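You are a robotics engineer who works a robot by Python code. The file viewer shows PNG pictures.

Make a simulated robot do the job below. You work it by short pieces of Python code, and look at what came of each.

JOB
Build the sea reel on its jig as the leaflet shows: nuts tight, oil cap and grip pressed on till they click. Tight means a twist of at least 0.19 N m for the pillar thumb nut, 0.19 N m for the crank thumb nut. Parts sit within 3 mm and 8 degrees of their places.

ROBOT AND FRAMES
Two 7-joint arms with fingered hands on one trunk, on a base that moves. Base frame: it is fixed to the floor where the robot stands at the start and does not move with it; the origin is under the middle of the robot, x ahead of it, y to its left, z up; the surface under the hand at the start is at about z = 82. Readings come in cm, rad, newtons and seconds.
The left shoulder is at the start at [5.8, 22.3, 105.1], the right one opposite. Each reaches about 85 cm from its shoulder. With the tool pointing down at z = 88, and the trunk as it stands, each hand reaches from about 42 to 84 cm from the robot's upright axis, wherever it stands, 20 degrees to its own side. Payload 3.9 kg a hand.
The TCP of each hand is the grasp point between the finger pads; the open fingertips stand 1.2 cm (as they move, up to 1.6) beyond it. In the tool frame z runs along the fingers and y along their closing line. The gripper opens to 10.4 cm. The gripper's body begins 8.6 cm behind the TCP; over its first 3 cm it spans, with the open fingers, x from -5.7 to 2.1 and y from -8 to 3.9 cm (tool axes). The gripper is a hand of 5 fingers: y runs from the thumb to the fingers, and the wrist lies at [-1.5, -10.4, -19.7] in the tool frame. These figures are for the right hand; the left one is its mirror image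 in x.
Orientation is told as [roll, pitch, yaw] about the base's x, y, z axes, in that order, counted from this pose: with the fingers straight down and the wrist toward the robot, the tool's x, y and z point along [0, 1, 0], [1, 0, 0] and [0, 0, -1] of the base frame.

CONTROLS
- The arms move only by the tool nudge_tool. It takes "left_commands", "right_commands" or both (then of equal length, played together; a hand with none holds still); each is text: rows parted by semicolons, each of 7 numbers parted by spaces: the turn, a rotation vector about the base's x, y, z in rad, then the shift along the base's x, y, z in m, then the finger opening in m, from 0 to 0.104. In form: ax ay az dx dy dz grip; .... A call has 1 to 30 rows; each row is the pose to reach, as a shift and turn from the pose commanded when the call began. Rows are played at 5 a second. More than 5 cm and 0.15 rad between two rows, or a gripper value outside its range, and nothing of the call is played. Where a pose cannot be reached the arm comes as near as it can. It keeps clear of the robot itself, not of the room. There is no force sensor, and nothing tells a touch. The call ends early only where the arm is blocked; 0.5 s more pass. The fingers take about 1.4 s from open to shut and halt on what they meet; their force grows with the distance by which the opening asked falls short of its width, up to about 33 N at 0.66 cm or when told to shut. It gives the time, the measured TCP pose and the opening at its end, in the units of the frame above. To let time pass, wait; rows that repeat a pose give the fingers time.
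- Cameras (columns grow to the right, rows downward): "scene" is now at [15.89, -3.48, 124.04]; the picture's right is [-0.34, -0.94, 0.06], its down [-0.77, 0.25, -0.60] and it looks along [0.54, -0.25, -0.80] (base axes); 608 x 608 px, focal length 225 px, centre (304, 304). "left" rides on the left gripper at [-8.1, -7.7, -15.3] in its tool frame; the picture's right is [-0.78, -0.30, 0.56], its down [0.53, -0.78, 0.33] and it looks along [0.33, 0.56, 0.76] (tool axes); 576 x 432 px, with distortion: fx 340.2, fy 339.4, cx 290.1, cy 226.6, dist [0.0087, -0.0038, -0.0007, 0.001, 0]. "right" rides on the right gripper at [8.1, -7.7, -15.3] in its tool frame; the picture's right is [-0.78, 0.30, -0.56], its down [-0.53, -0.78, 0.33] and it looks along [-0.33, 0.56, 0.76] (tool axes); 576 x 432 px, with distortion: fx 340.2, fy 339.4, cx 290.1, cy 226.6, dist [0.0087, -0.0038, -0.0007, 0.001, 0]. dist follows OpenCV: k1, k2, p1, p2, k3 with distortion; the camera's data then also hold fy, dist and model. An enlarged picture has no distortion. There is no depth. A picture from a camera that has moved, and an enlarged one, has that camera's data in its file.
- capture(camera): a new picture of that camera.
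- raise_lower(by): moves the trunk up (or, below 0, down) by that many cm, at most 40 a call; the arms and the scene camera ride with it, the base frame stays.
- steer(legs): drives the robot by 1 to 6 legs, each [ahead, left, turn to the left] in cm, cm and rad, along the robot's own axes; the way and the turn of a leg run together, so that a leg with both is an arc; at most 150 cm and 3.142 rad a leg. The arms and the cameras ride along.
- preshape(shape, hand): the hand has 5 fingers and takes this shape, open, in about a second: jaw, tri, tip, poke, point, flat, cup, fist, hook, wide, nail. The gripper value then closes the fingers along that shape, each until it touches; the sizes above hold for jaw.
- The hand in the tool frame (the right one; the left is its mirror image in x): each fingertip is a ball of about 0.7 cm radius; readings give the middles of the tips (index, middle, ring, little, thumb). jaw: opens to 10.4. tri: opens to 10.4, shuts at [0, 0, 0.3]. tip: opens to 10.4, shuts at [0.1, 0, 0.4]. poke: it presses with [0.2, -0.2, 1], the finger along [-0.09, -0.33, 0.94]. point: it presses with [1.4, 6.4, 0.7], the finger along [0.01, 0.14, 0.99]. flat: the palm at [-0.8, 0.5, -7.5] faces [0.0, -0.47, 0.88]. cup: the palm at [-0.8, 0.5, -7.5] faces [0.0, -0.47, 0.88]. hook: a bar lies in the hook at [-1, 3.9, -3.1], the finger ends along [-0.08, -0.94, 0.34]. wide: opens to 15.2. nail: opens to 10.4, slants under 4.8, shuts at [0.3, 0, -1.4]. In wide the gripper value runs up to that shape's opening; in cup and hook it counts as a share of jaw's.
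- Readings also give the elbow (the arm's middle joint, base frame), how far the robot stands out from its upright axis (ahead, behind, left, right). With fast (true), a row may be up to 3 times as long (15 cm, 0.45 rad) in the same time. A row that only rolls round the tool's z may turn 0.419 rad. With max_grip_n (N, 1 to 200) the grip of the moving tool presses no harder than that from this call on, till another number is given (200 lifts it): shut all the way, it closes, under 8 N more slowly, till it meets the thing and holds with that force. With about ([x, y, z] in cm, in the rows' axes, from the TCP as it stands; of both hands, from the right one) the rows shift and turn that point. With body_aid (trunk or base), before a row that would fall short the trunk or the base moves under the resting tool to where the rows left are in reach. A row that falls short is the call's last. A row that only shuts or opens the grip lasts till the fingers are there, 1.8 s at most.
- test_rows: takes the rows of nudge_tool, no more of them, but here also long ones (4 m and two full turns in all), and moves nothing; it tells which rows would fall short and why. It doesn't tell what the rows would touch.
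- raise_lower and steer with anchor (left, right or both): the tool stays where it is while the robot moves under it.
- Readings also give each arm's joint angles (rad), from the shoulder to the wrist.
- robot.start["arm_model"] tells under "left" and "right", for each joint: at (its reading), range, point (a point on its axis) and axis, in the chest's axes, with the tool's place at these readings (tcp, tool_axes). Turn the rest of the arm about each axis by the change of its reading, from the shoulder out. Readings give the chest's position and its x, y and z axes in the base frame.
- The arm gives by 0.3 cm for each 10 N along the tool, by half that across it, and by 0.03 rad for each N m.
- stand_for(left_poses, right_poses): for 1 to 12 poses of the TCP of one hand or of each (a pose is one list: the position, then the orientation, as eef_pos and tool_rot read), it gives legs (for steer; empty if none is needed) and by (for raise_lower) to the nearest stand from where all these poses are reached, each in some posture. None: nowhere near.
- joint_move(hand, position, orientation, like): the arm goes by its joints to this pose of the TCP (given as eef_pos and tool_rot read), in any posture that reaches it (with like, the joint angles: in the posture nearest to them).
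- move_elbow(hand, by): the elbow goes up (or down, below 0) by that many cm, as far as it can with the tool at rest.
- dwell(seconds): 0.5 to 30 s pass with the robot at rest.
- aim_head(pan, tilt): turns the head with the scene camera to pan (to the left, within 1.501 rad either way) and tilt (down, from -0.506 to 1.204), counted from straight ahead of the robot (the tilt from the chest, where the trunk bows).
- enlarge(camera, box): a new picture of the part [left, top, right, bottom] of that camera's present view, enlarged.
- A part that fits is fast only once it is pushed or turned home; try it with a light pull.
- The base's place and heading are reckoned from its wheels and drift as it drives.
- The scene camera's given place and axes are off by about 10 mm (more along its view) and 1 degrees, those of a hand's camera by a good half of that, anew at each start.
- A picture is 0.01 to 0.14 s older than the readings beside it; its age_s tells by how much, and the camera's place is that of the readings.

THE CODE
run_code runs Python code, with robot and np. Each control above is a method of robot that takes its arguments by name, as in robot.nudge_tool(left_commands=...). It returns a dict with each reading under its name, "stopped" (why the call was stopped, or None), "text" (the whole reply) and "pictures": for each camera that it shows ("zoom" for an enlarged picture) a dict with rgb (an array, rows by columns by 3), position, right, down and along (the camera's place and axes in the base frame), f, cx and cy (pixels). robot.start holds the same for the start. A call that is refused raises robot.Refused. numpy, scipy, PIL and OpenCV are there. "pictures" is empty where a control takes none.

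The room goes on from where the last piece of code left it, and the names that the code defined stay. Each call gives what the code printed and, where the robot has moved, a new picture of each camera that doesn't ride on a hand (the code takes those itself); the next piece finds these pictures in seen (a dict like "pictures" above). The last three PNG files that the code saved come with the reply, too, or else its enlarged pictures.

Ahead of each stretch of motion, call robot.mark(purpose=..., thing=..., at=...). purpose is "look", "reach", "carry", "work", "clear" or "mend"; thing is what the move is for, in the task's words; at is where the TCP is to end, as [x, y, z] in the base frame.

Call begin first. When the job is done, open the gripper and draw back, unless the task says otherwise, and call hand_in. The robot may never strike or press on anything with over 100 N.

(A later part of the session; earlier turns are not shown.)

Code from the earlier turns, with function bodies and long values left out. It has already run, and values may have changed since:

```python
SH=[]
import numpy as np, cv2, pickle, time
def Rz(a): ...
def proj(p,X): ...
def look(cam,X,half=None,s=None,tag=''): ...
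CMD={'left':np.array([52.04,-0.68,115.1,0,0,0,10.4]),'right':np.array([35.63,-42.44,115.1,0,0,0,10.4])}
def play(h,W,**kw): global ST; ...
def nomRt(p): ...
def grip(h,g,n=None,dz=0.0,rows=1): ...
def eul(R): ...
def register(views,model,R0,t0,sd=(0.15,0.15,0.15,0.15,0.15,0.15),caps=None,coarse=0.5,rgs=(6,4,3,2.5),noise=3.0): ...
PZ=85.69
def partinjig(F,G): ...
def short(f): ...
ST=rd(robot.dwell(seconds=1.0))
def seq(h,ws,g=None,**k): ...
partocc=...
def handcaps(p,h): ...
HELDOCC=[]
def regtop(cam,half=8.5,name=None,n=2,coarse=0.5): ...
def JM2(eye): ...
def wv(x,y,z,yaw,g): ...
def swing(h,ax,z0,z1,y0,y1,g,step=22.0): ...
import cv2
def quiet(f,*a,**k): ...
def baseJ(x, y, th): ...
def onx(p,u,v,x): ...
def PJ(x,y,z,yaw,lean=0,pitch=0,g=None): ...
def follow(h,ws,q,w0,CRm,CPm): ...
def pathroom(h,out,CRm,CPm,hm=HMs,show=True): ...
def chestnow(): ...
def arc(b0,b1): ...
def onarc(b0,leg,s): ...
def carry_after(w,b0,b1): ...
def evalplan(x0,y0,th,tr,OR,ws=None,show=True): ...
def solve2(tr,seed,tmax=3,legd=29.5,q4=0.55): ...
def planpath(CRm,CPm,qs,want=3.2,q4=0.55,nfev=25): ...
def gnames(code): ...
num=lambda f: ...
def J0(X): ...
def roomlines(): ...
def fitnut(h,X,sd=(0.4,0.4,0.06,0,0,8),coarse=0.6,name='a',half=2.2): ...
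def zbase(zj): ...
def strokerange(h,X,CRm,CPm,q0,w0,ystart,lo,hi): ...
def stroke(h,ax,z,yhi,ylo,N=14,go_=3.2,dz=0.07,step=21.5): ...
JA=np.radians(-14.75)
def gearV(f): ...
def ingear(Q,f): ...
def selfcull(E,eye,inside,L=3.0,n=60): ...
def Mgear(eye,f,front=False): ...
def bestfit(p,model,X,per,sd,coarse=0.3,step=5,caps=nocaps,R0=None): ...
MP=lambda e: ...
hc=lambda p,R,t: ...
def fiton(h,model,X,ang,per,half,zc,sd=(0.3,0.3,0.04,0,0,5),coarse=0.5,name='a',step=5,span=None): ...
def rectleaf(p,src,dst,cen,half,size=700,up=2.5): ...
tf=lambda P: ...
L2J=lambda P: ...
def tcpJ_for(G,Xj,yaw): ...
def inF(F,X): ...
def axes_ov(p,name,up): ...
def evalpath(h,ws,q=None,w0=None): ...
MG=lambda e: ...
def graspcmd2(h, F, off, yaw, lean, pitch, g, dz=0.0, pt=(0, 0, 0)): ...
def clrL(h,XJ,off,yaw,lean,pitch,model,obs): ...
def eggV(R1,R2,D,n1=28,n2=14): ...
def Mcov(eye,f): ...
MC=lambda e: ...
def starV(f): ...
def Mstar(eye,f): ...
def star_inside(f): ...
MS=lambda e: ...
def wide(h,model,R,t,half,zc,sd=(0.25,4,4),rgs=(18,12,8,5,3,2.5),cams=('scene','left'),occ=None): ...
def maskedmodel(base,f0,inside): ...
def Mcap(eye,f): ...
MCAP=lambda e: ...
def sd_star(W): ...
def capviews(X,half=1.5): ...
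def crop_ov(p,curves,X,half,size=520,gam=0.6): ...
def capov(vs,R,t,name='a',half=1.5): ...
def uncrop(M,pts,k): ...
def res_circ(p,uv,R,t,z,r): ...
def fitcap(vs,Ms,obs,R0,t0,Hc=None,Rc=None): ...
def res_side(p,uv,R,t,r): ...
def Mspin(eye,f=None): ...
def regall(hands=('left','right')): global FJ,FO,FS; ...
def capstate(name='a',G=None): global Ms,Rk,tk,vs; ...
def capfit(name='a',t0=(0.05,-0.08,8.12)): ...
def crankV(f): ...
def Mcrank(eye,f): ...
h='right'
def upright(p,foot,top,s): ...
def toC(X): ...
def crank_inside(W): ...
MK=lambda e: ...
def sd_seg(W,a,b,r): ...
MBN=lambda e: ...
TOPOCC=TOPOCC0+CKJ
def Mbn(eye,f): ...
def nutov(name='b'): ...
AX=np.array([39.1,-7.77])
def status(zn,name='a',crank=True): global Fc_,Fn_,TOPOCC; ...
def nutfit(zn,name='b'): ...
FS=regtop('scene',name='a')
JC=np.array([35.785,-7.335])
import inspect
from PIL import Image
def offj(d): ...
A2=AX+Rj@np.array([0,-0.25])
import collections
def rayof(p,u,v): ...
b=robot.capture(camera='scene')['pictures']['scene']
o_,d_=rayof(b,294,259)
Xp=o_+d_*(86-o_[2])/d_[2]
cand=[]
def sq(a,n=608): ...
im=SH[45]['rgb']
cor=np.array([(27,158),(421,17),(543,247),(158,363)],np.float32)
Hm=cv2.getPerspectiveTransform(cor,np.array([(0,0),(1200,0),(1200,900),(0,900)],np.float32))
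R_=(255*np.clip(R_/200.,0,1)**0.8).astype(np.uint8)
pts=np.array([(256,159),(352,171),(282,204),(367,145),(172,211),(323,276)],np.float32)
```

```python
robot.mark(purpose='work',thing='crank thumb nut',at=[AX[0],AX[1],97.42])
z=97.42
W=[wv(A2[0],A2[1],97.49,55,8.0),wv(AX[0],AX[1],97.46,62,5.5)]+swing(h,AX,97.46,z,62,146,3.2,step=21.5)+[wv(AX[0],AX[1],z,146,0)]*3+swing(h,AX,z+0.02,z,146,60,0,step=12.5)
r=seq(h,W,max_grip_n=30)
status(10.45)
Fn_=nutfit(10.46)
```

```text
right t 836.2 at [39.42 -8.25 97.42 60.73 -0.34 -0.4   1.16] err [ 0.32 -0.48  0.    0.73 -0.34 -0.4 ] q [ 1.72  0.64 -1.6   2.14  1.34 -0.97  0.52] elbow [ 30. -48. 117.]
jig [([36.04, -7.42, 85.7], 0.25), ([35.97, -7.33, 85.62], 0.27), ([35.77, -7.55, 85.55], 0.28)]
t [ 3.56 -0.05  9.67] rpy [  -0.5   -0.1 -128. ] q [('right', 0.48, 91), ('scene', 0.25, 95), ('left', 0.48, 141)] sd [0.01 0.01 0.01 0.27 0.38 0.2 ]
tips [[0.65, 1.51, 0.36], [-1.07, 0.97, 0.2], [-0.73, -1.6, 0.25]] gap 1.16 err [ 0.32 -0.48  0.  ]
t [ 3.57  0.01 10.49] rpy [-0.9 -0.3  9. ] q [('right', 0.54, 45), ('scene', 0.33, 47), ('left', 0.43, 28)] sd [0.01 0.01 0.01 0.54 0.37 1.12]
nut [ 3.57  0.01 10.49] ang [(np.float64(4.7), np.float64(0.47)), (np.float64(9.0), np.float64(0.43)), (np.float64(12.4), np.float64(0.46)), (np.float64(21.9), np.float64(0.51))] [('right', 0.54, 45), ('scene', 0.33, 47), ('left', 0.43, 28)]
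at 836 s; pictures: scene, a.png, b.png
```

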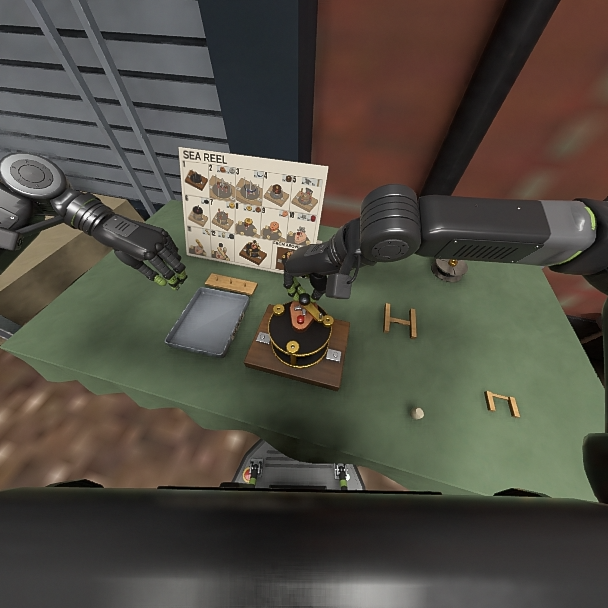

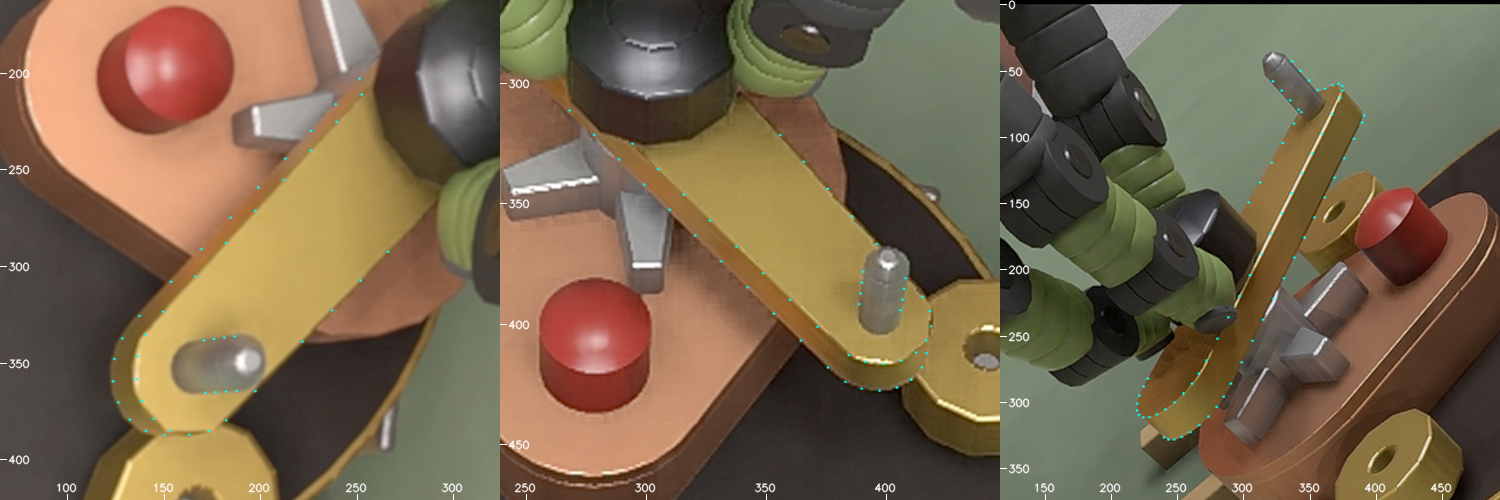

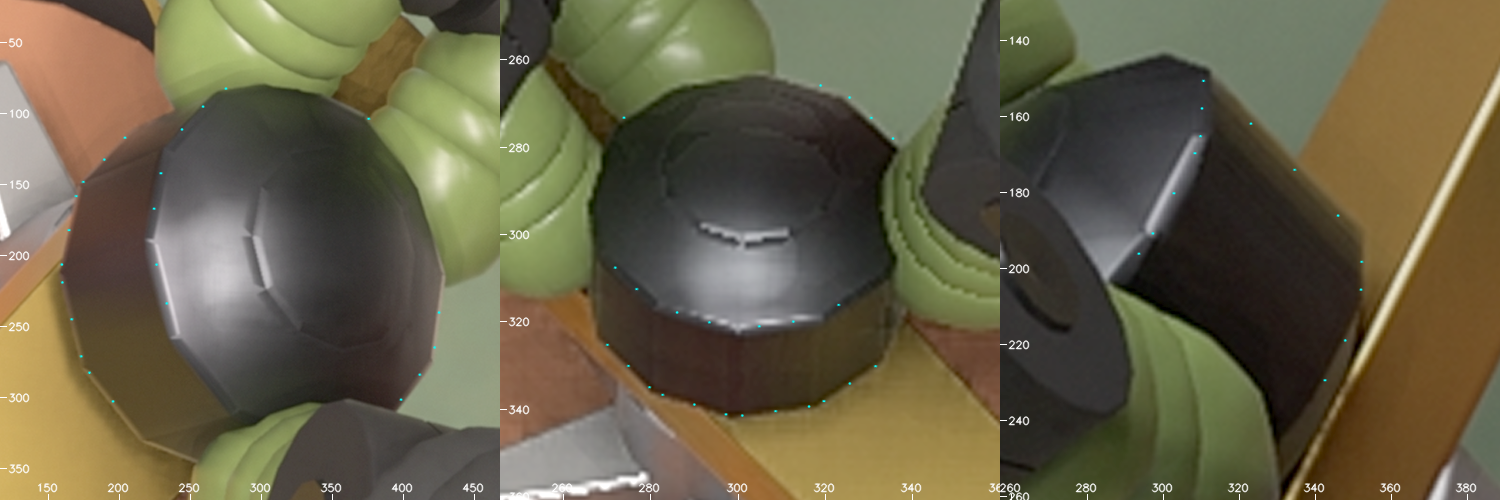

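```python
def handj(n=3):
    out=[]
    for i in range(n):
        F_=quiet(regtop,'right'); R_,t_=partinjig(F_,(np.eye(3),np.zeros(3))); out.append(np.r_[t_,eul(R_)[2],F_['q'][0]])
    return np.array(out)
b4=handj(); print(b4.round(3)); q4=np.array(ST['right_joint_pos']) if 'right_joint_pos' in ST else None
print([k for k in ST if 'right' in k])
print(ST['right_tool_rot'],ST['right_eef_pos'])
```

```text
[[  3.548   0.042  11.631 165.195   0.25 ]
 [  3.548   0.041  11.631 165.188   0.24 ]
 [  3.549   0.041  11.63  165.178   0.25 ]]
['right_eef_pos', 'right_tool_rot', 'right_finger_gap', 'right_shape', 'right_fingertips', 'right_joint angles', 'right_elbow', "right joints allow a turn about the tool's z of"]
[-0.006, -0.007, 1.06] [39.42, -8.25, 97.42]
at 836 s; pictures: 4545_zoom.png, 4546_zoom.png, 4547_zoom.png
```

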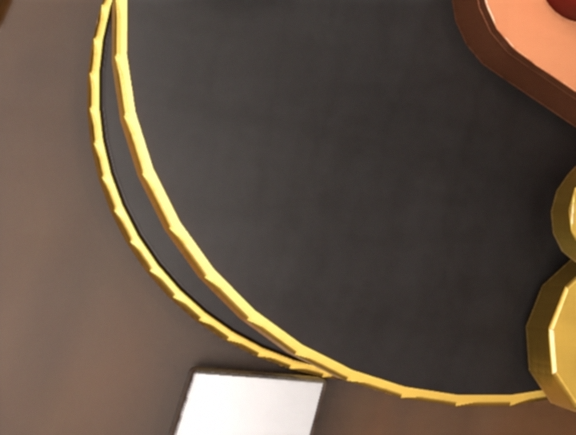

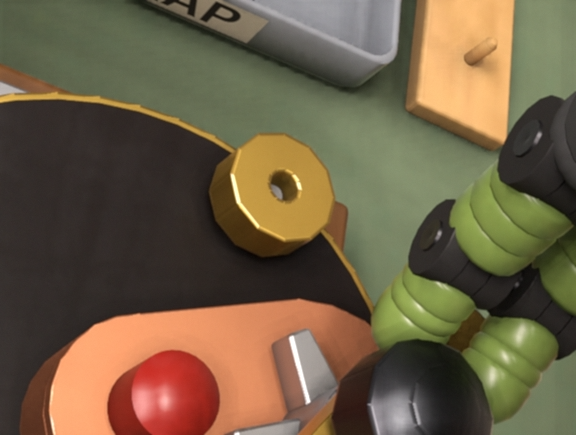

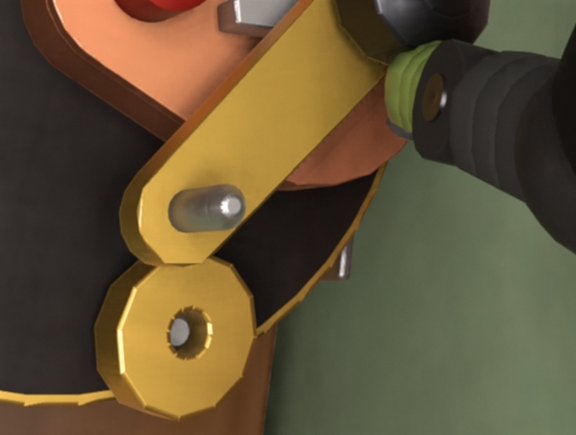

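```python
q4=np.array(ST['right_joint angles'])
robot.mark(purpose='clear',thing='crank thumb nut',at=[AX[0],AX[1],97.42])
grip(h,3.4,rows=1)
af=handj(2); print(af.round(3)); print(ST['right_tool_rot'],ST['right_eef_pos'],(np.array(ST['right_joint angles'])-q4).round(3))
status(10.45)
Fn_=nutfit(10.46)
```

```text
right t 837.7 at [39.16 -8.01 97.38 60.56 -0.29 -0.23  3.53] err [ 0.06 -0.24 -0.04  0.56 -0.29 -0.23] q [ 1.72  0.64 -1.6   2.14  1.33 -0.97  0.52] elbow [ 30. -48. 117.]
   tips [[0.95, 2.41, 0.38], [-0.89, 2.32, 0.28], [-2.53, -0.78, -5.69], [-3.61, -0.94, -6.16], [-0.07, -2.53, 0.28]] chest [-0.07, -7.13, 115.31]
[[  3.59    0.136  11.638 165.19    0.25 ]
 [  3.589   0.135  11.637 165.194   0.25 ]]
[-0.005, -0.004, 1.057] [39.16, -8.01, 97.38] [ 0.    -0.006  0.001  0.004 -0.002 -0.005  0.01 ]
jig [([35.71, -7.34, 85.67], 0.25), ([35.91, -7.29, 85.64], 0.26), ([35.79, -7.55, 85.61], 0.3)]
t [ 3.56 -0.03  9.69] rpy [  -0.1   -0.1 -127.2] q [('right', 0.27, 97), ('scene', 0.29, 102), ('left', 0.27, 132)] sd [0.01 0.01 0.01 0.28 0.4  0.15]
tips [[0.95, 2.41, 0.38], [-0.89, 2.32, 0.28], [-0.07, -2.53, 0.28]] gap 3.53 err [ 0.06 -0.24 -0.04]
t [ 3.56  0.02 10.5 ] rpy [ 0.2 -0.8 11. ] q [('right', 0.64, 92), ('scene', 0.5, 102), ('left', 0.41, 31)] sd [0.01 0.01 0.01 0.38 0.28 0.84]
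nut [ 3.56  0.02 10.5 ] ang [(np.float64(3.6), np.float64(0.54)), (np.float64(11.0), np.float64(0.52)), (np.float64(12.0), np.float64(0.55)), (np.float64(21.2), np.float64(0.67))] [('right', 0.64, 92), ('scene', 0.5, 102), ('left', 0.41, 31)]
at 838 s; pictures: scene, a.png, b.png
```

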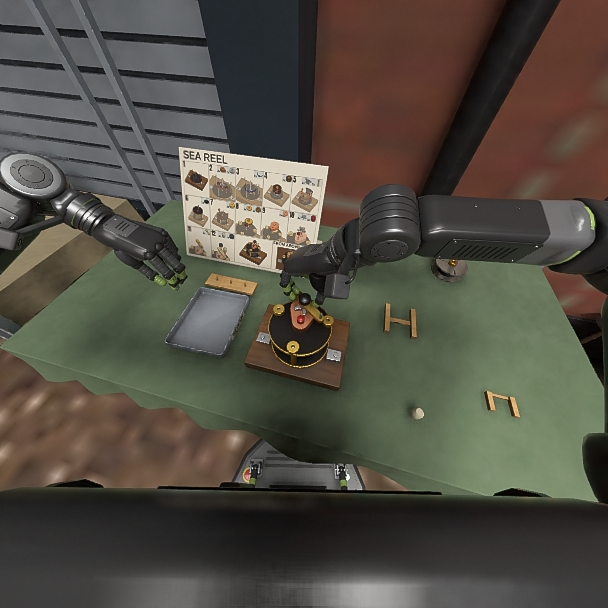

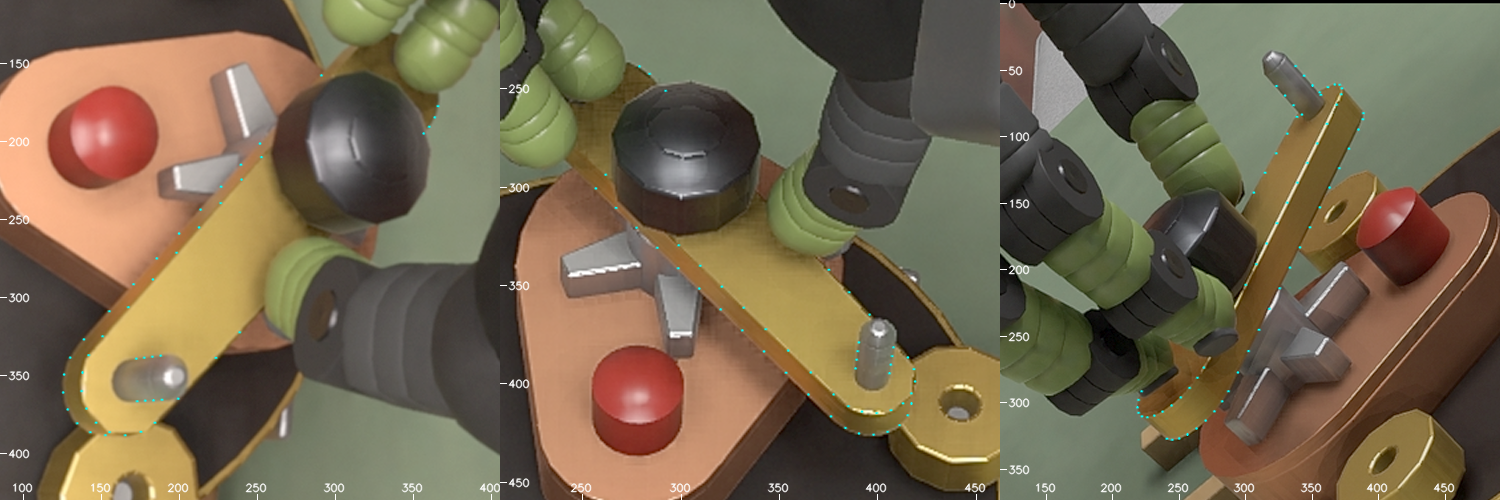

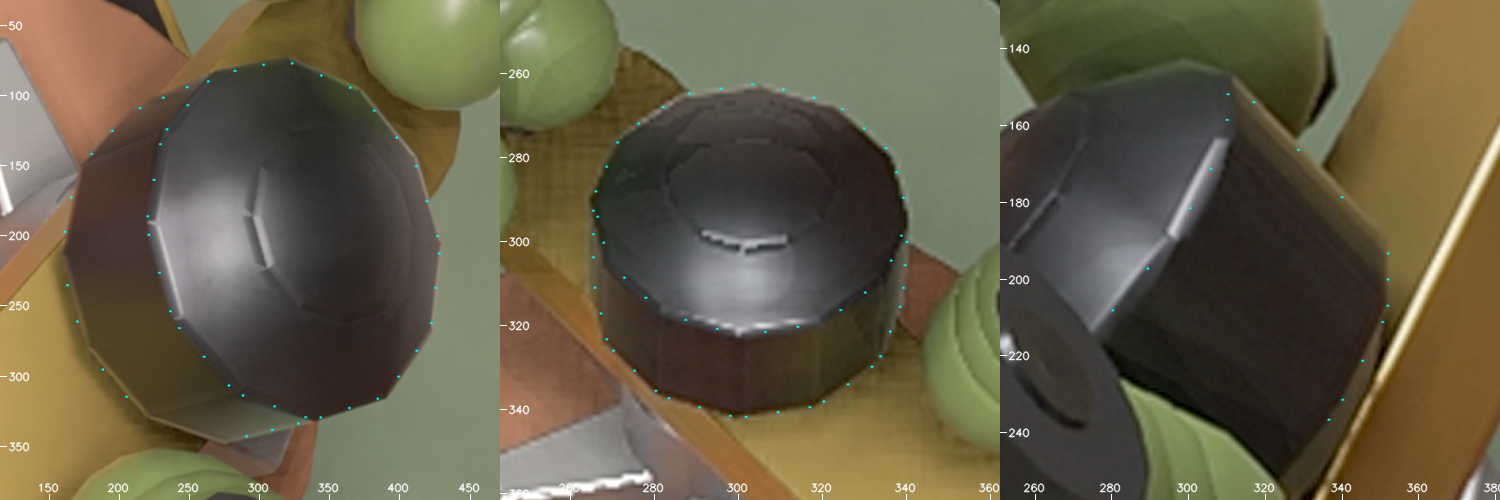

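```python
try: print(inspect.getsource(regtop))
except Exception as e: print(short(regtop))
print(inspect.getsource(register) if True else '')
for i in range(len(SH)-260,len(SH)):
    p_i=SH[i]
    if p_i['cam']=='right' and p_i['f']<400: print(i,p_i['id'],p_i['st'].get('time'),p_i['st']['right_eef_pos'],np.degrees(p_i['st']['right_tool_rot'][2]).round(1),p_i['st']['right_finger_gap'])
```

```text
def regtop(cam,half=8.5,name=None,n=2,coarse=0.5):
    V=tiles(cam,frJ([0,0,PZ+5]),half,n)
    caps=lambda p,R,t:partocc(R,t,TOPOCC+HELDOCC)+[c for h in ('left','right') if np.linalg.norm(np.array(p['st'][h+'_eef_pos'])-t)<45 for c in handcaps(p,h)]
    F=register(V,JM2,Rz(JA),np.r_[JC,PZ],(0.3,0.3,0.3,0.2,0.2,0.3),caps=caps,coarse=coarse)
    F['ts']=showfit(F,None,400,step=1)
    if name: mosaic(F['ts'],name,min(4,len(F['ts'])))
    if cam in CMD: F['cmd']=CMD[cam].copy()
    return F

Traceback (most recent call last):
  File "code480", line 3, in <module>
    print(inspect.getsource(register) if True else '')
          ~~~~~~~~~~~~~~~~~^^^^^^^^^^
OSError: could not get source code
at 838 s; pictures: none, as the robot has not moved
```

```python
print(list(SH[-1]['st'].keys()))
import itertools
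groups=collections.OrderedDict()
for i,p_i in enumerate(SH):
    if p_i['cam']=='right' and i>1500:
        key=(tuple(p_i['st']['right_eef_pos']),tuple(p_i['st']['right_tool_rot']))
        groups.setdefault(key,[]).append(i)
for k,v in groups.items():
    s=SH[v[0]]['st']; print(v[0],len(v),[round(SH[j]['f']) for j in v[:6]],k[0],np.degrees(k[1][2]).round(1),s['right_finger_gap'],s['right_fingertips'][4])
```

```text
['stopped', 'time_s', 'left_eef_pos', 'left_tool_rot', 'left_finger_gap', 'left_shape', 'left_fingertips', 'left_joint angles', 'left_elbow', 'right_eef_pos', 'right_tool_rot', 'right_finger_gap', 'right_shape', 'right_fingertips', 'right_joint angles', 'right_elbow', "right joints allow a turn about the tool's z of", 'trunk travel left (down, up)', 'robot x, y, heading', 'stands out', 'chest position', 'chest axes', 'head pan, tilt']
1503 1 [2043] (41.91, -35.51, 95.9) 103.0 2.94 [-0.02, -2.31, 0.34]
1509 5 [2043, 2042, 2045, 2043, 2045] (41.91, -35.5, 95.87) 103.0 2.94 [-0.02, -2.31, 0.34]
1521 6 [2043, 2042, 2045, 2043, 2045, 2045] (41.9, -35.5, 95.89) 103.0 2.94 [-0.02, -2.31, 0.34]
1532 1 [869] (22.71, -50.48, 88.55) 167.6 4.12 [0.02, -2.89, 0.28]
1534 1 [739] (22.44, -50.8, 83.87) 166.3 3.21 [-0.01, -2.41, 0.37]
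1535 1 [741] (22.43, -50.86, 85.26) 166.3 1.58 [-0.03, -1.58, 0.18]
1536 5 [1307, 1307, 1308, 1308, 676] (38.86, -8.49, 98.8) 132.9 1.42 [-0.03, -1.58, 0.18]
1548 5 [1276, 1276, 1276, 1276, 671] (38.67, -8.31, 98.22) 132.9 1.42 [-0.03, -1.58, 0.18]
1560 5 [1237, 1237, 1237, 1237, 670] (38.69, -8.23, 97.18) 132.9 1.43 [0.1, -1.58, 0.18]
1572 5 [1204, 1204, 1204, 1204, 670] (38.71, -8.33, 96.29) 133.6 1.48 [-0.06, -1.57, 0.19]
1584 6 [1349, 1350, 1349, 1349, 773, 770] (38.46, -8.22, 100.19) 133.6 2.9 [-0.09, -2.22, 0.25]
1602 2 [2040, 2042] (53.55, -1.31, 86.85) 110.4 3.95 [0.01, -2.81, 0.33]
1606 1 [1872] (53.32, -1.07, 83.49) 110.5 3.55 [-0.07, -2.69, 0.32]
1607 1 [1834] (53.23, -1.13, 85.17) 110.5 1.79 [-0.07, -2.2, 0.27]
1608 6 [1347, 1347, 1347, 1347, 1689, 1650] (38.71, -8.28, 99.01) 172.6 1.7 [0.08, -2.1, 0.36]
1622 5 [1317, 1317, 1318, 1317, 1655] (38.75, -8.01, 98.49) 172.5 1.62 [0.16, -2.11, 0.14]
1634 5 [1299, 1299, 1300, 1300, 1652] (38.69, -7.79, 98.23) 172.6 1.72 [0.02, -2.18, 0.17]
1647 6 [1310, 1310, 1311, 1311, 1652, 2042] (38.62, -7.85, 98.42) 172.5 1.7 [0.02, -2.18, 0.17]
1662 6 [1302, 1303, 1303, 1303, 1655, 2042] (38.74, -7.96, 98.14) 172.4 1.7 [0.02, -2.18, 0.17]
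1677 5 [1294, 1294, 1295, 1294, 1651] (38.82, -7.98, 97.92) 172.5 1.7 [0.02, -2.18, 0.17]
1690 5 [1294, 1294, 1294, 1294, 1654] (38.84, -7.99, 97.89) 172.6 1.7 [0.02, -2.18, 0.17]
1702 5 [1203, 1203, 1202, 1202, 1649] (39.11, -7.76, 97.74) 117.6 1.69 [-0.15, -2.07, 0.16]
1714 9 [1442, 1444, 1444, 1445, 717, 1856] (38.91, -8.36, 97.92) -61.8 1.94 [0.05, -1.6, 0.24]
1738 9 [1444, 1444, 1445, 1446, 714, 1852] (39.02, -8.22, 97.91) -61.7 1.81 [-0.09, -1.77, 0.37]
1762 9 [1458, 1459, 1460, 1460, 712, 1856] (39.12, -8.3, 97.92) -61.5 1.88 [-0.05, -1.74, 0.2]
1786 18 [1435, 1436, 1438, 1438, 711, 1859] (38.88, -8.07, 97.82) -61.6 1.65 [0.0, -1.77, 0.21]
1839 9 [1439, 1440, 1440, 1441, 710, 1859] (39.05, -8.1, 97.67) -61.4 1.68 [-0.1, -1.76, 0.29]
1863 9 [1290, 1290, 1289, 1289, 708, 1853] (39.23, -8.27, 97.59) 10.5 1.65 [-0.16, -1.81, 0.33]
1887 9 [1449, 1449, 1450, 1450, 708, 1850] (39.15, -8.31, 97.47) -59.6 1.64 [-0.05, -1.77, 0.35]
1911 18 [1165, 1165, 1163, 1163, 701, 1839] (39.15, -8.14, 97.52) 90.4 1.83 [0.0, -1.9, 0.29]
1959 5 [1204, 1204, 1203, 1203, 708] (39.21, -8.13, 97.63) 31.7 8.51 [0.12, -5.09, 0.25]
1971 9 [1172, 1173, 1170, 1170, 703, 1839] (39.13, -8.11, 97.47) 36.9 8.52 [-0.06, -5.08, 0.36]
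1995 9 [1411, 1411, 1410, 1410, 712, 1863] (39.29, -7.98, 97.58) -14.3 1.47 [-0.08, -1.86, 0.32]
2019 9 [1104, 1104, 1103, 1103, 700, 1834] (39.25, -7.98, 97.53) 60.7 1.64 [-0.48, -1.95, 0.27]
2043 9 [1109, 1109, 1108, 1108, 703, 1840] (39.14, -8.1, 97.37) 61.5 1.28 [-1.01, -1.41, 0.02]
2067 9 [1125, 1125, 1123, 1123, 702, 1839] (39.3, -8.0, 97.62) 53.1 8.49 [-0.15, -4.7, 0.28]
2091 5 [1114, 1115, 1113, 1113, 711] (38.88, -8.32, 97.61) 53.3 8.26 [-0.29, -5.0, 0.23]
2103 9 [1232, 1232, 1231, 1231, 699, 1832] (38.89, -8.23, 97.36) 125.9 1.28 [0.16, -1.81, 0.31]
2127 9 [1109, 1110, 1108, 1108, 709, 1853] (39.07, -8.46, 97.53) 51.9 8.45 [-0.23, -5.05, 0.28]
2151 5 [1111, 1111, 1108, 1108, 706] (39.13, -8.4, 97.51) 49.7 8.56 [0.12, -5.07, 0.3]
2163 21 [1101, 1101, 1100, 1100, 701, 1836] (39.42, -8.25, 97.42) 60.7 1.16 [-0.73, -1.6, 0.25]
2199 17 [1106, 1106, 1105, 1105, 1106, 1106] (39.16, -8.01, 97.38) 60.6 3.53 [-0.07, -2.53, 0.28]
at 838 s; pictures: none, as the robot has not moved
```

```python
def regstored(V):
    caps=lambda p,R,t:partocc(R,t,TOPOCC+HELDOCC)+[c for h_ in ('left','right') if np.linalg.norm(np.array(p['st'][h_+'_eef_pos'])-t)<45 for c in handcaps(p,h_)]
    return register(V,JM2,Rz(JA),np.r_[JC,PZ],(0.3,0.3,0.3,0.2,0.2,0.3),caps=caps,coarse=0.5)
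tab=[(1911,90,'14N following'),(1959,31.5,'ccw push'),(1971,36.5,'ccw free'),(1995,-15,'14N following'),(2019,60,'14N stalled'),(2043,61,'30N stalled'),(2067,52.5,'cw nearly free'),(2091,52.5,'thumb loaded'),(2103,125,'ccw loosen'),(2127,51,'cw thumb loaded'),(2151,49,'cw free'),(2163,60,'30N stalled'),(2199,60,'released')]
for i0,yc,nm in tab:
    V=[p_i for p_i in SH[i0:i0+4]]
    F_=quiet(regstored,V); R_,t_=partinjig(F_,(np.eye(3),np.zeros(3))); e=eul(R_)
    zt=R_[:,2]
    print(f"{nm:16s} yaw {yc:6.1f} off {e[2]-yc if e[2]>0 else e[2]+360-yc:7.2f} pos {t_.round(2)} tilt {np.degrees(zt[:2]).round(2)} q {F_['q'][0]} read {np.degrees(V[0]['st']['right_tool_rot'][2])-yc:.2f}")
```

```text
14N following    yaw   90.0 off  104.94 pos [ 3.58  0.06 11.73] tilt [0.13 0.41] q 0.27 read 0.41
ccw push         yaw   31.5 off  105.37 pos [ 3.49  0.13 11.82] tilt [ 0.12 -0.11] q 0.29 read 0.24
ccw free         yaw   36.5 off  105.36 pos [ 3.57  0.08 11.69] tilt [-0.15 -0.09] q 0.27 read 0.40
14N following    yaw  -15.0 off  105.50 pos [ 3.54  0.31 11.81] tilt [ 0.21 -0.45] q 0.3 read 0.68
14N stalled      yaw   60.0 off  105.21 pos [ 3.62  0.14 11.69] tilt [-0.06  0.18] q 0.24 read 0.68
30N stalled      yaw   61.0 off  104.94 pos [ 3.51 -0.01 11.61] tilt [ 0.02 -0.01] q 0.25 read 0.54
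cw nearly free   yaw   52.5 off  105.17 pos [ 3.63  0.26 11.81] tilt [0.26 0.22] q 0.29 read 0.61
thumb loaded     yaw   52.5 off  105.61 pos [ 3.3  -0.17 11.65] tilt [0.16 0.06] q 0.26 read 0.84
ccw loosen       yaw  125.0 off  105.47 pos [ 3.28 -0.1  11.53] tilt [-0.51  0.46] q 0.46 read 0.88
cw thumb loaded  yaw   51.0 off  105.60 pos [ 3.58 -0.23 11.73] tilt [-0.17 -0.17] q 0.26 read 0.91
cw free          yaw   49.0 off  105.41 pos [ 3.64 -0.16 11.72] tilt [-0.05 -0.05] q 0.28 read 0.68
30N stalled      yaw   60.0 off  105.19 pos [ 3.55  0.04 11.63] tilt [0.21 0.24] q 0.25 read 0.73
released         yaw   60.0 off  105.19 pos [ 3.59  0.14 11.64] tilt [0.13 0.07] q 0.25 read 0.56
at 838 s; pictures: none, as the robot has not moved
```

```python
robot.mark(purpose='work',thing='crank thumb nut',at=[AX[0],AX[1],97.42])
z=97.42
W=swing(h,AX,z,z,60,104,3.2,step=23)+[wv(AX[0],AX[1],z,104,0)]*4
r=seq(h,W,max_grip_n=17)
NC=[]
def nutcrop():
    p_=look('scene',inF(FS,[3.56,0.02,11.5]),half=5); u,v=proj(p_,inF(FS,[3.56,0.02,11.6]))[:2] if 'proj' in globals() else (304,304)
    u,v=int(round(float(np.ravel(u)[0]))),int(round(float(np.ravel(v)[0])))
    c=cv2.resize(p_['rgb'][v-50:v+50,u-50:u+50],(300,300),interpolation=cv2.INTER_CUBIC); c=(255*np.clip(c/220.,0,1)**0.7).astype(np.uint8); NC.append(c)
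    Image.fromarray(np.hstack(NC[-5:])).save('a.png')
    print('yaw',CMD[h][3],'tips',[ST['right_fingertips'][i] for i in (0,1,4)],'gap',ST['right_finger_gap'],'hand',handj(1)[0].round(2))
print('proj' in globals())
try: nutcrop()
except Exception as e:
    import traceback; traceback.print_exc()
```

```text
right t 840.3 at [ 39.12  -8.05  97.5  104.45  -0.17  -0.17   1.75] err [ 0.02 -0.28  0.08  0.45 -0.17 -0.17] q [ 1.58  0.56 -1.44  1.84  1.92 -1.14 -0.63] elbow [ 32. -46. 114.]
True
Traceback (most recent call last):
  File "code483", line 13, in <module>
    try: nutcrop()
         ~~~~~~~^^
  File "code483", line 11, in nutcrop
    print('yaw',CMD[h][3],'tips',[ST['right_fingertips'][i] for i in (0,1,4)],'gap',ST['right_finger_gap'],'hand',handj(1)[0].round(2))
                                                                                                                  ~~~~~^^^
  File "code478", line 4, in handj
    F_=quiet(regtop,'right'); R_,t_=partinjig(F_,(np.eye(3),np.zeros(3))); out.append(np.r_[t_,eul(R_)[2],F_['q'][0]])
  File "code252", line 3, in quiet
    with contextlib.redirect_stdout(io.StringIO()): return f(*a,**k)
                                                           ~^^^^^^^^
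  File "code209", line 22, in regtop
    V=tiles(cam,frJ([0,0,PZ+5]),half,n)
  File "code61", line 4, in tiles
    b=shot(cam);SH.pop();R,t=camRt(b);uv=proj(b,X);hp=half*b['f']/((np.array(X)-t)@R)[2];out=[]
                             ~~~~~^^^
  File "<string>", line 4, in camRt
  File "<string>", line 12, in camRt
  File "code46", line 6, in nomRt
    if k not in NC:
       ^^^^^^^^^^^
ValueError: setting an array element with a sequence. The requested array has an inhomogeneous shape after 1 dimensions. The detected shape was (2,) + inhomogeneous part.
at 840 s; pictures: scene, a.png
```

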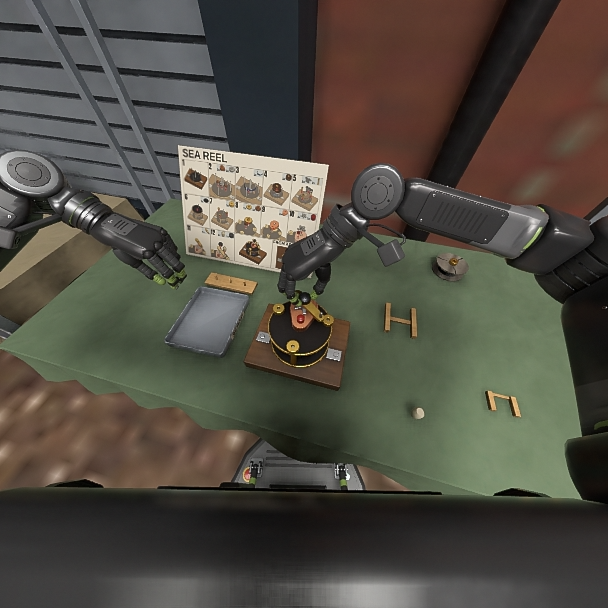

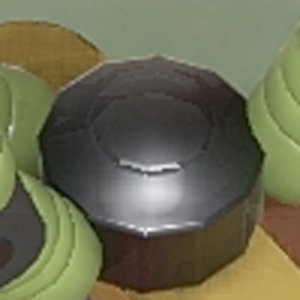

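```python
print(short(nomRt))
CROPS_=list(NC); NC={}
def nutcrop():
    p_=look('scene',inF(FS,[3.56,0.02,11.5]),half=5); u,v=proj(p_,inF(FS,[3.56,0.02,11.6]))[:2]
    u,v=int(round(float(np.ravel(u)[0]))),int(round(float(np.ravel(v)[0])))
    c=cv2.resize(p_['rgb'][v-50:v+50,u-50:u+50],(300,300),interpolation=cv2.INTER_CUBIC); c=(255*np.clip(c/220.,0,1)**0.7).astype(np.uint8); CROPS_.append(c)
    Image.fromarray(np.hstack(CROPS_[-5:])).save('a.png')
    print('yaw',CMD[h][3],'tips',[ST['right_fingertips'][i] for i in (0,1,4)],'gap',ST['right_finger_gap'],'hand',handj(1)[0].round(2))
CROPS_=[]
nutcrop()
```

```text
givenRt + NULL p call1 unpack_sequence =>R, t; p 'cam' [] 'scene' bool(==) if_false R, t L2 RET; vkey + NULL p call1 tuple + NULL p 'st' [] p 'cam' [] '_eef_pos' + [] call1 L2 =>k; k NC contains_op if_false p 'cam' [] =>h; Rtool + NULL p 'st' [] h '_tool_rot' + [] call1 =>Rt, Rt; MOUNT h [] 0 [] @ =>R2; np .array + NULL|self p 'st' [] h '_eef_pos' + [] call1 Rt MOUNT h [] 1 [] @ + =>t2; Rot .from_rotvec + NULL|self 0.5 Rot .from_matrix + NULL|self R2, R .T @ call1 .as_rotvec + NULL|self call0 * call1 .as_matrix + NULL|self call0 R @ t, t2 + 2 / L2 NC k store_subscr NC k [] RET;
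yaw 104.0 tips [[0.84, 1.55, 0.43], [-0.85, 1.33, 0.45], [-0.04, -1.84, 0.32]] gap 1.75 hand [   3.56    0.01   11.6  -151.35    0.49]
at 840 s; pictures: a.png
```

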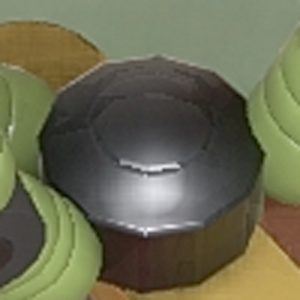

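```python
for y_ in (94,84,74,64):
    r=play(h,[wv(AX[0],AX[1],z,y_,0)]); nutcrop()
```

```text
yaw 94.0 tips [[0.91, 1.39, 0.34], [-0.88, 1.51, 0.39], [-0.17, -1.79, 0.29]] gap 1.64 hand [   3.48    0.     11.64 -161.26    0.25]
yaw 84.0 tips [[1.01, 1.34, 0.46], [-0.88, 1.51, 0.39], [-0.49, -1.81, 0.24]] gap 1.53 hand [   3.49   -0.     11.64 -170.97    0.27]
yaw 74.0 tips [[1.01, 1.34, 0.46], [-0.88, 1.51, 0.39], [-0.47, -1.75, 0.26]] gap 1.45 hand [  3.5    0.03  11.65 179.02   0.26]
yaw 64.0 tips [[0.86, 1.12, 0.29], [-0.94, 1.49, 0.38], [0.79, -1.48, 0.23]] gap 1.68 hand [  3.41   0.03  11.66 169.06   0.25]
at 843 s; pictures: scene, a.png
```

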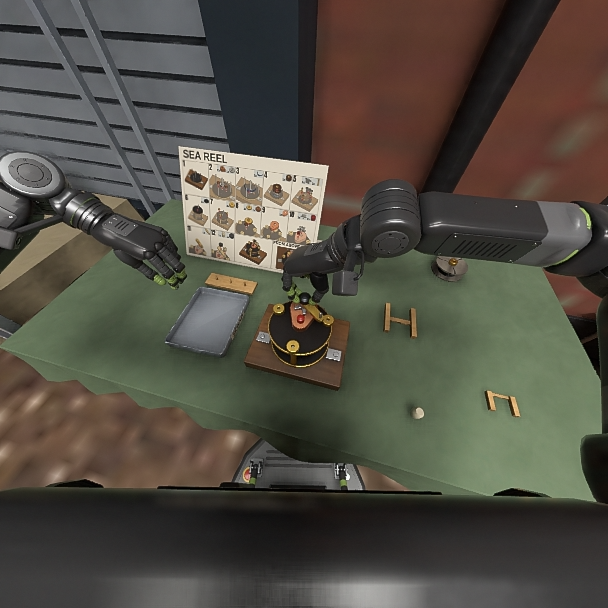

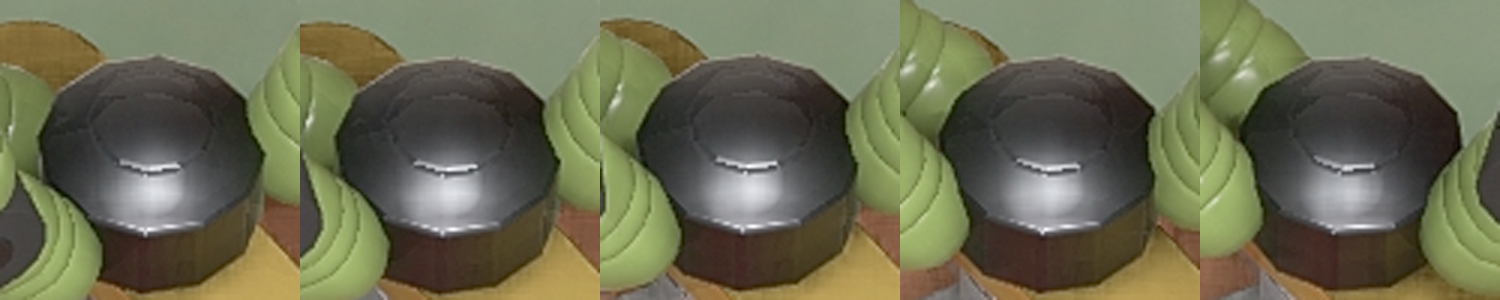

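```python
status(10.45)
Fn_=nutfit(10.48)
```

```text
jig [([35.69, -7.24, 85.69], 0.25), ([35.92, -7.29, 85.62], 0.27), ([35.87, -7.54, 85.64], 0.27)]
t [ 3.56 -0.05  9.67] rpy [  -0.7   -0.1 -128.1] q [('right', 0.49, 87), ('scene', 0.25, 91), ('left', 0.27, 133)] sd [0.01 0.01 0.01 0.28 0.38 0.2 ]
tips [[0.86, 1.12, 0.29], [-0.94, 1.49, 0.38], [0.79, -1.48, 0.23]] gap 1.68 err [-0.13 -0.21 -0.02]
t [ 3.61  0.03 10.41] rpy [-0.7 -0.3  3.7] q [('right', 0.62, 19), ('scene', 0.28, 31), ('left', 0.45, 11)] sd [0.02 0.02 0.02 0.81 0.45 1.84]
nut [ 3.61  0.03 10.41] ang [(np.float64(3.7), np.float64(0.45)), (np.float64(5.2), np.float64(0.49)), (np.float64(14.6), np.float64(0.46)), (np.float64(0.1), np.float64(0.5))] [('right', 0.62, 19), ('scene', 0.28, 31), ('left', 0.45, 11)]
at 843 s; pictures: a.png, b.png
```

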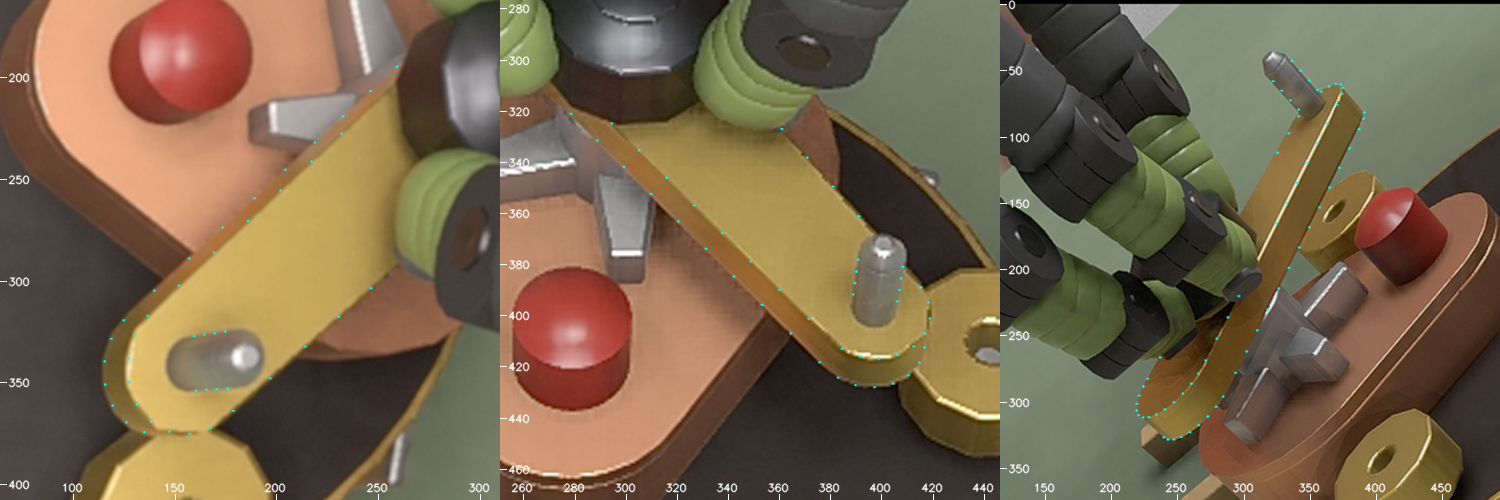

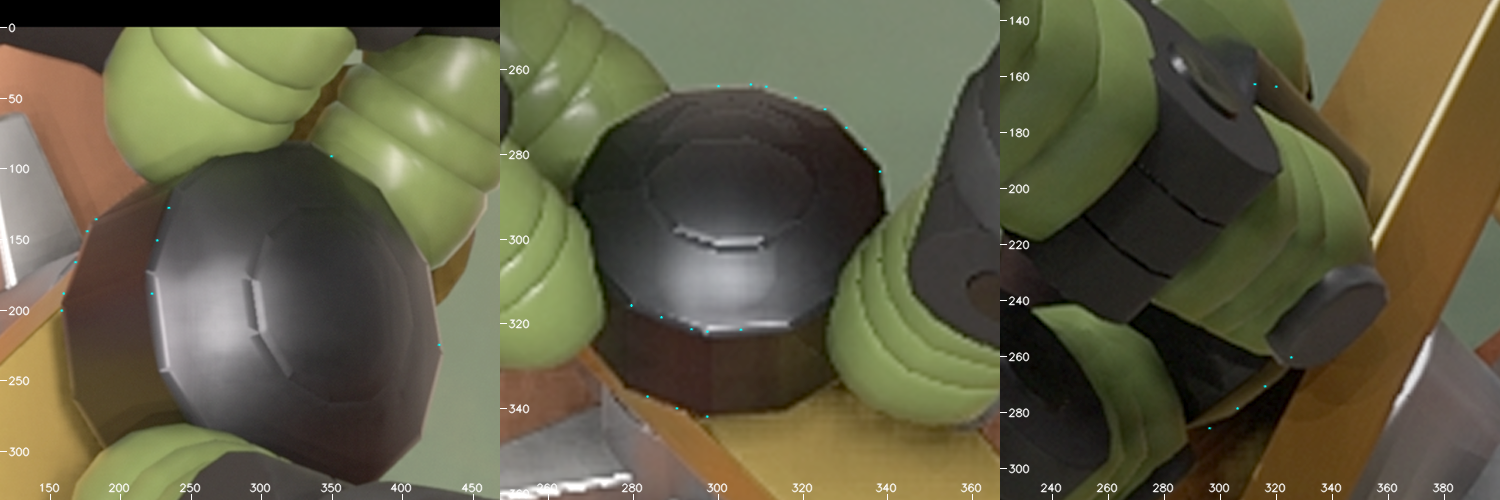

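```python
CROPS_=CROPS_[-1:]
r=play(h,[wv(AX[0],AX[1],z,64,0)]*2,max_grip_n=28); nutcrop()
for y_ in (57,50):
    r=play(h,[wv(AX[0],AX[1],z,y_,0)]); nutcrop()
```

```text
yaw 64.0 tips [[0.86, 0.8, 0.23], [-0.99, 1.19, 0.31], [1.33, 0.29, -0.38]] gap 0.81 hand [  3.2    0.54  11.68 168.95   0.25]
yaw 57.0 tips [[1.14, 0.87, 0.45], [-1.14, 0.69, 0.3], [1.62, 0.44, -0.44]] gap 0.3 hand [  3.66   0.69  11.85 162.     0.26]
yaw 50.0 tips [[1.01, 0.84, 0.46], [-0.76, 0.84, 0.37], [1.51, 0.43, -0.32]] gap 0.11 hand [  3.77   0.66  11.97 155.38   0.26]
at 845 s; pictures: scene, a.png
```

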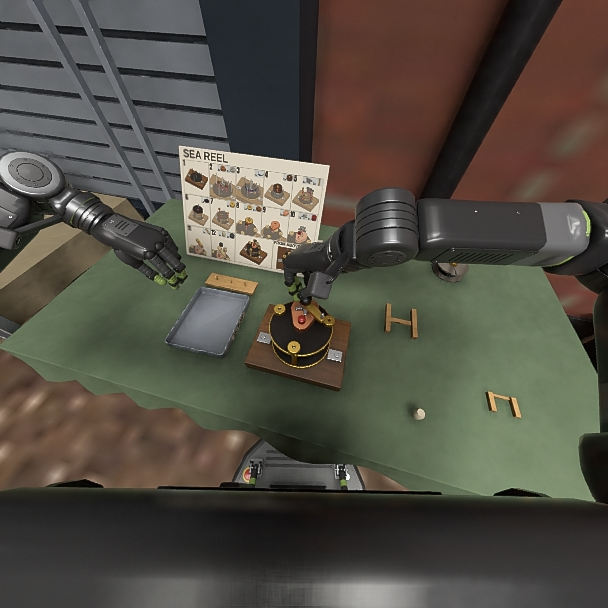

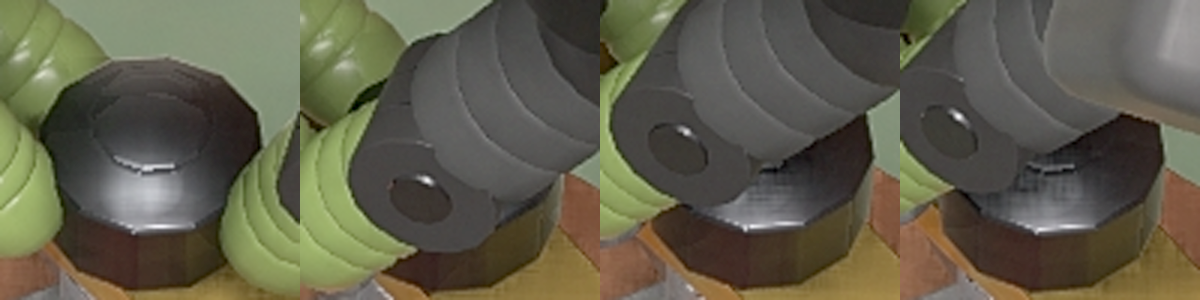

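```python
robot.mark(purpose='clear',thing='crank thumb nut',at=[AX[0],AX[1],100.0])
W=[wv(AX[0],AX[1]+0.1,z+0.4,50,1.3),wv(AX[0],AX[1]+0.1,z+1.2,50,2.4),wv(AX[0],AX[1],z+2.0,50,3.4),wv(AX[0],AX[1],z+2.6,50,3.6)]
r=seq(h,W); nutcrop()
status(10.45)
Fn_=nutfit(10.48)
```

```text
right t 846.7 at [39.28 -7.88 99.95 50.71 -0.11 -0.06  3.13] err [ 0.18 -0.11 -0.07  0.71 -0.11 -0.06] q [ 1.75  0.61 -1.54  2.17  1.28 -1.1   0.76] elbow [ 31. -47. 119.]
yaw 50.0 tips [[0.96, 2.38, 0.46], [-0.95, 2.5, 0.46], [-0.1, -2.56, 0.3]] gap 3.13 hand [  3.61   0.18  14.23 155.59   0.26]
jig [([35.77, -7.25, 85.68], 0.26), ([35.92, -7.28, 85.63], 0.28), ([35.75, -7.47, 85.6], 0.28)]
t [ 3.56 -0.02  9.69] rpy [   0.3    0.  -127. ] q [('right', 0.28, 133), ('scene', 0.27, 140), ('left', 0.31, 145)] sd [0.01 0.01 0.01 0.26 0.35 0.11]
tips [[0.96, 2.38, 0.46], [-0.95, 2.5, 0.46], [-0.1, -2.56, 0.3]] gap 3.13 err [ 0.18 -0.11 -0.07]
t [ 3.57  0.04 10.5 ] rpy [-0.1 -0.5  6. ] q [('right', 0.53, 81), ('scene', 0.32, 93), ('left', 0.61, 71)] sd [0.01 0.01 0.01 0.37 0.27 0.79]
nut [ 3.57  0.04 10.5 ] ang [(np.float64(3.2), np.float64(0.54)), (np.float64(6.0), np.float64(0.49)), (np.float64(12.9), np.float64(0.63)), (np.float64(24.1), np.float64(0.57))] [('right', 0.53, 81), ('scene', 0.32, 93), ('left', 0.61, 71)]
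at 847 s; pictures: scene, a.png, b.png
```

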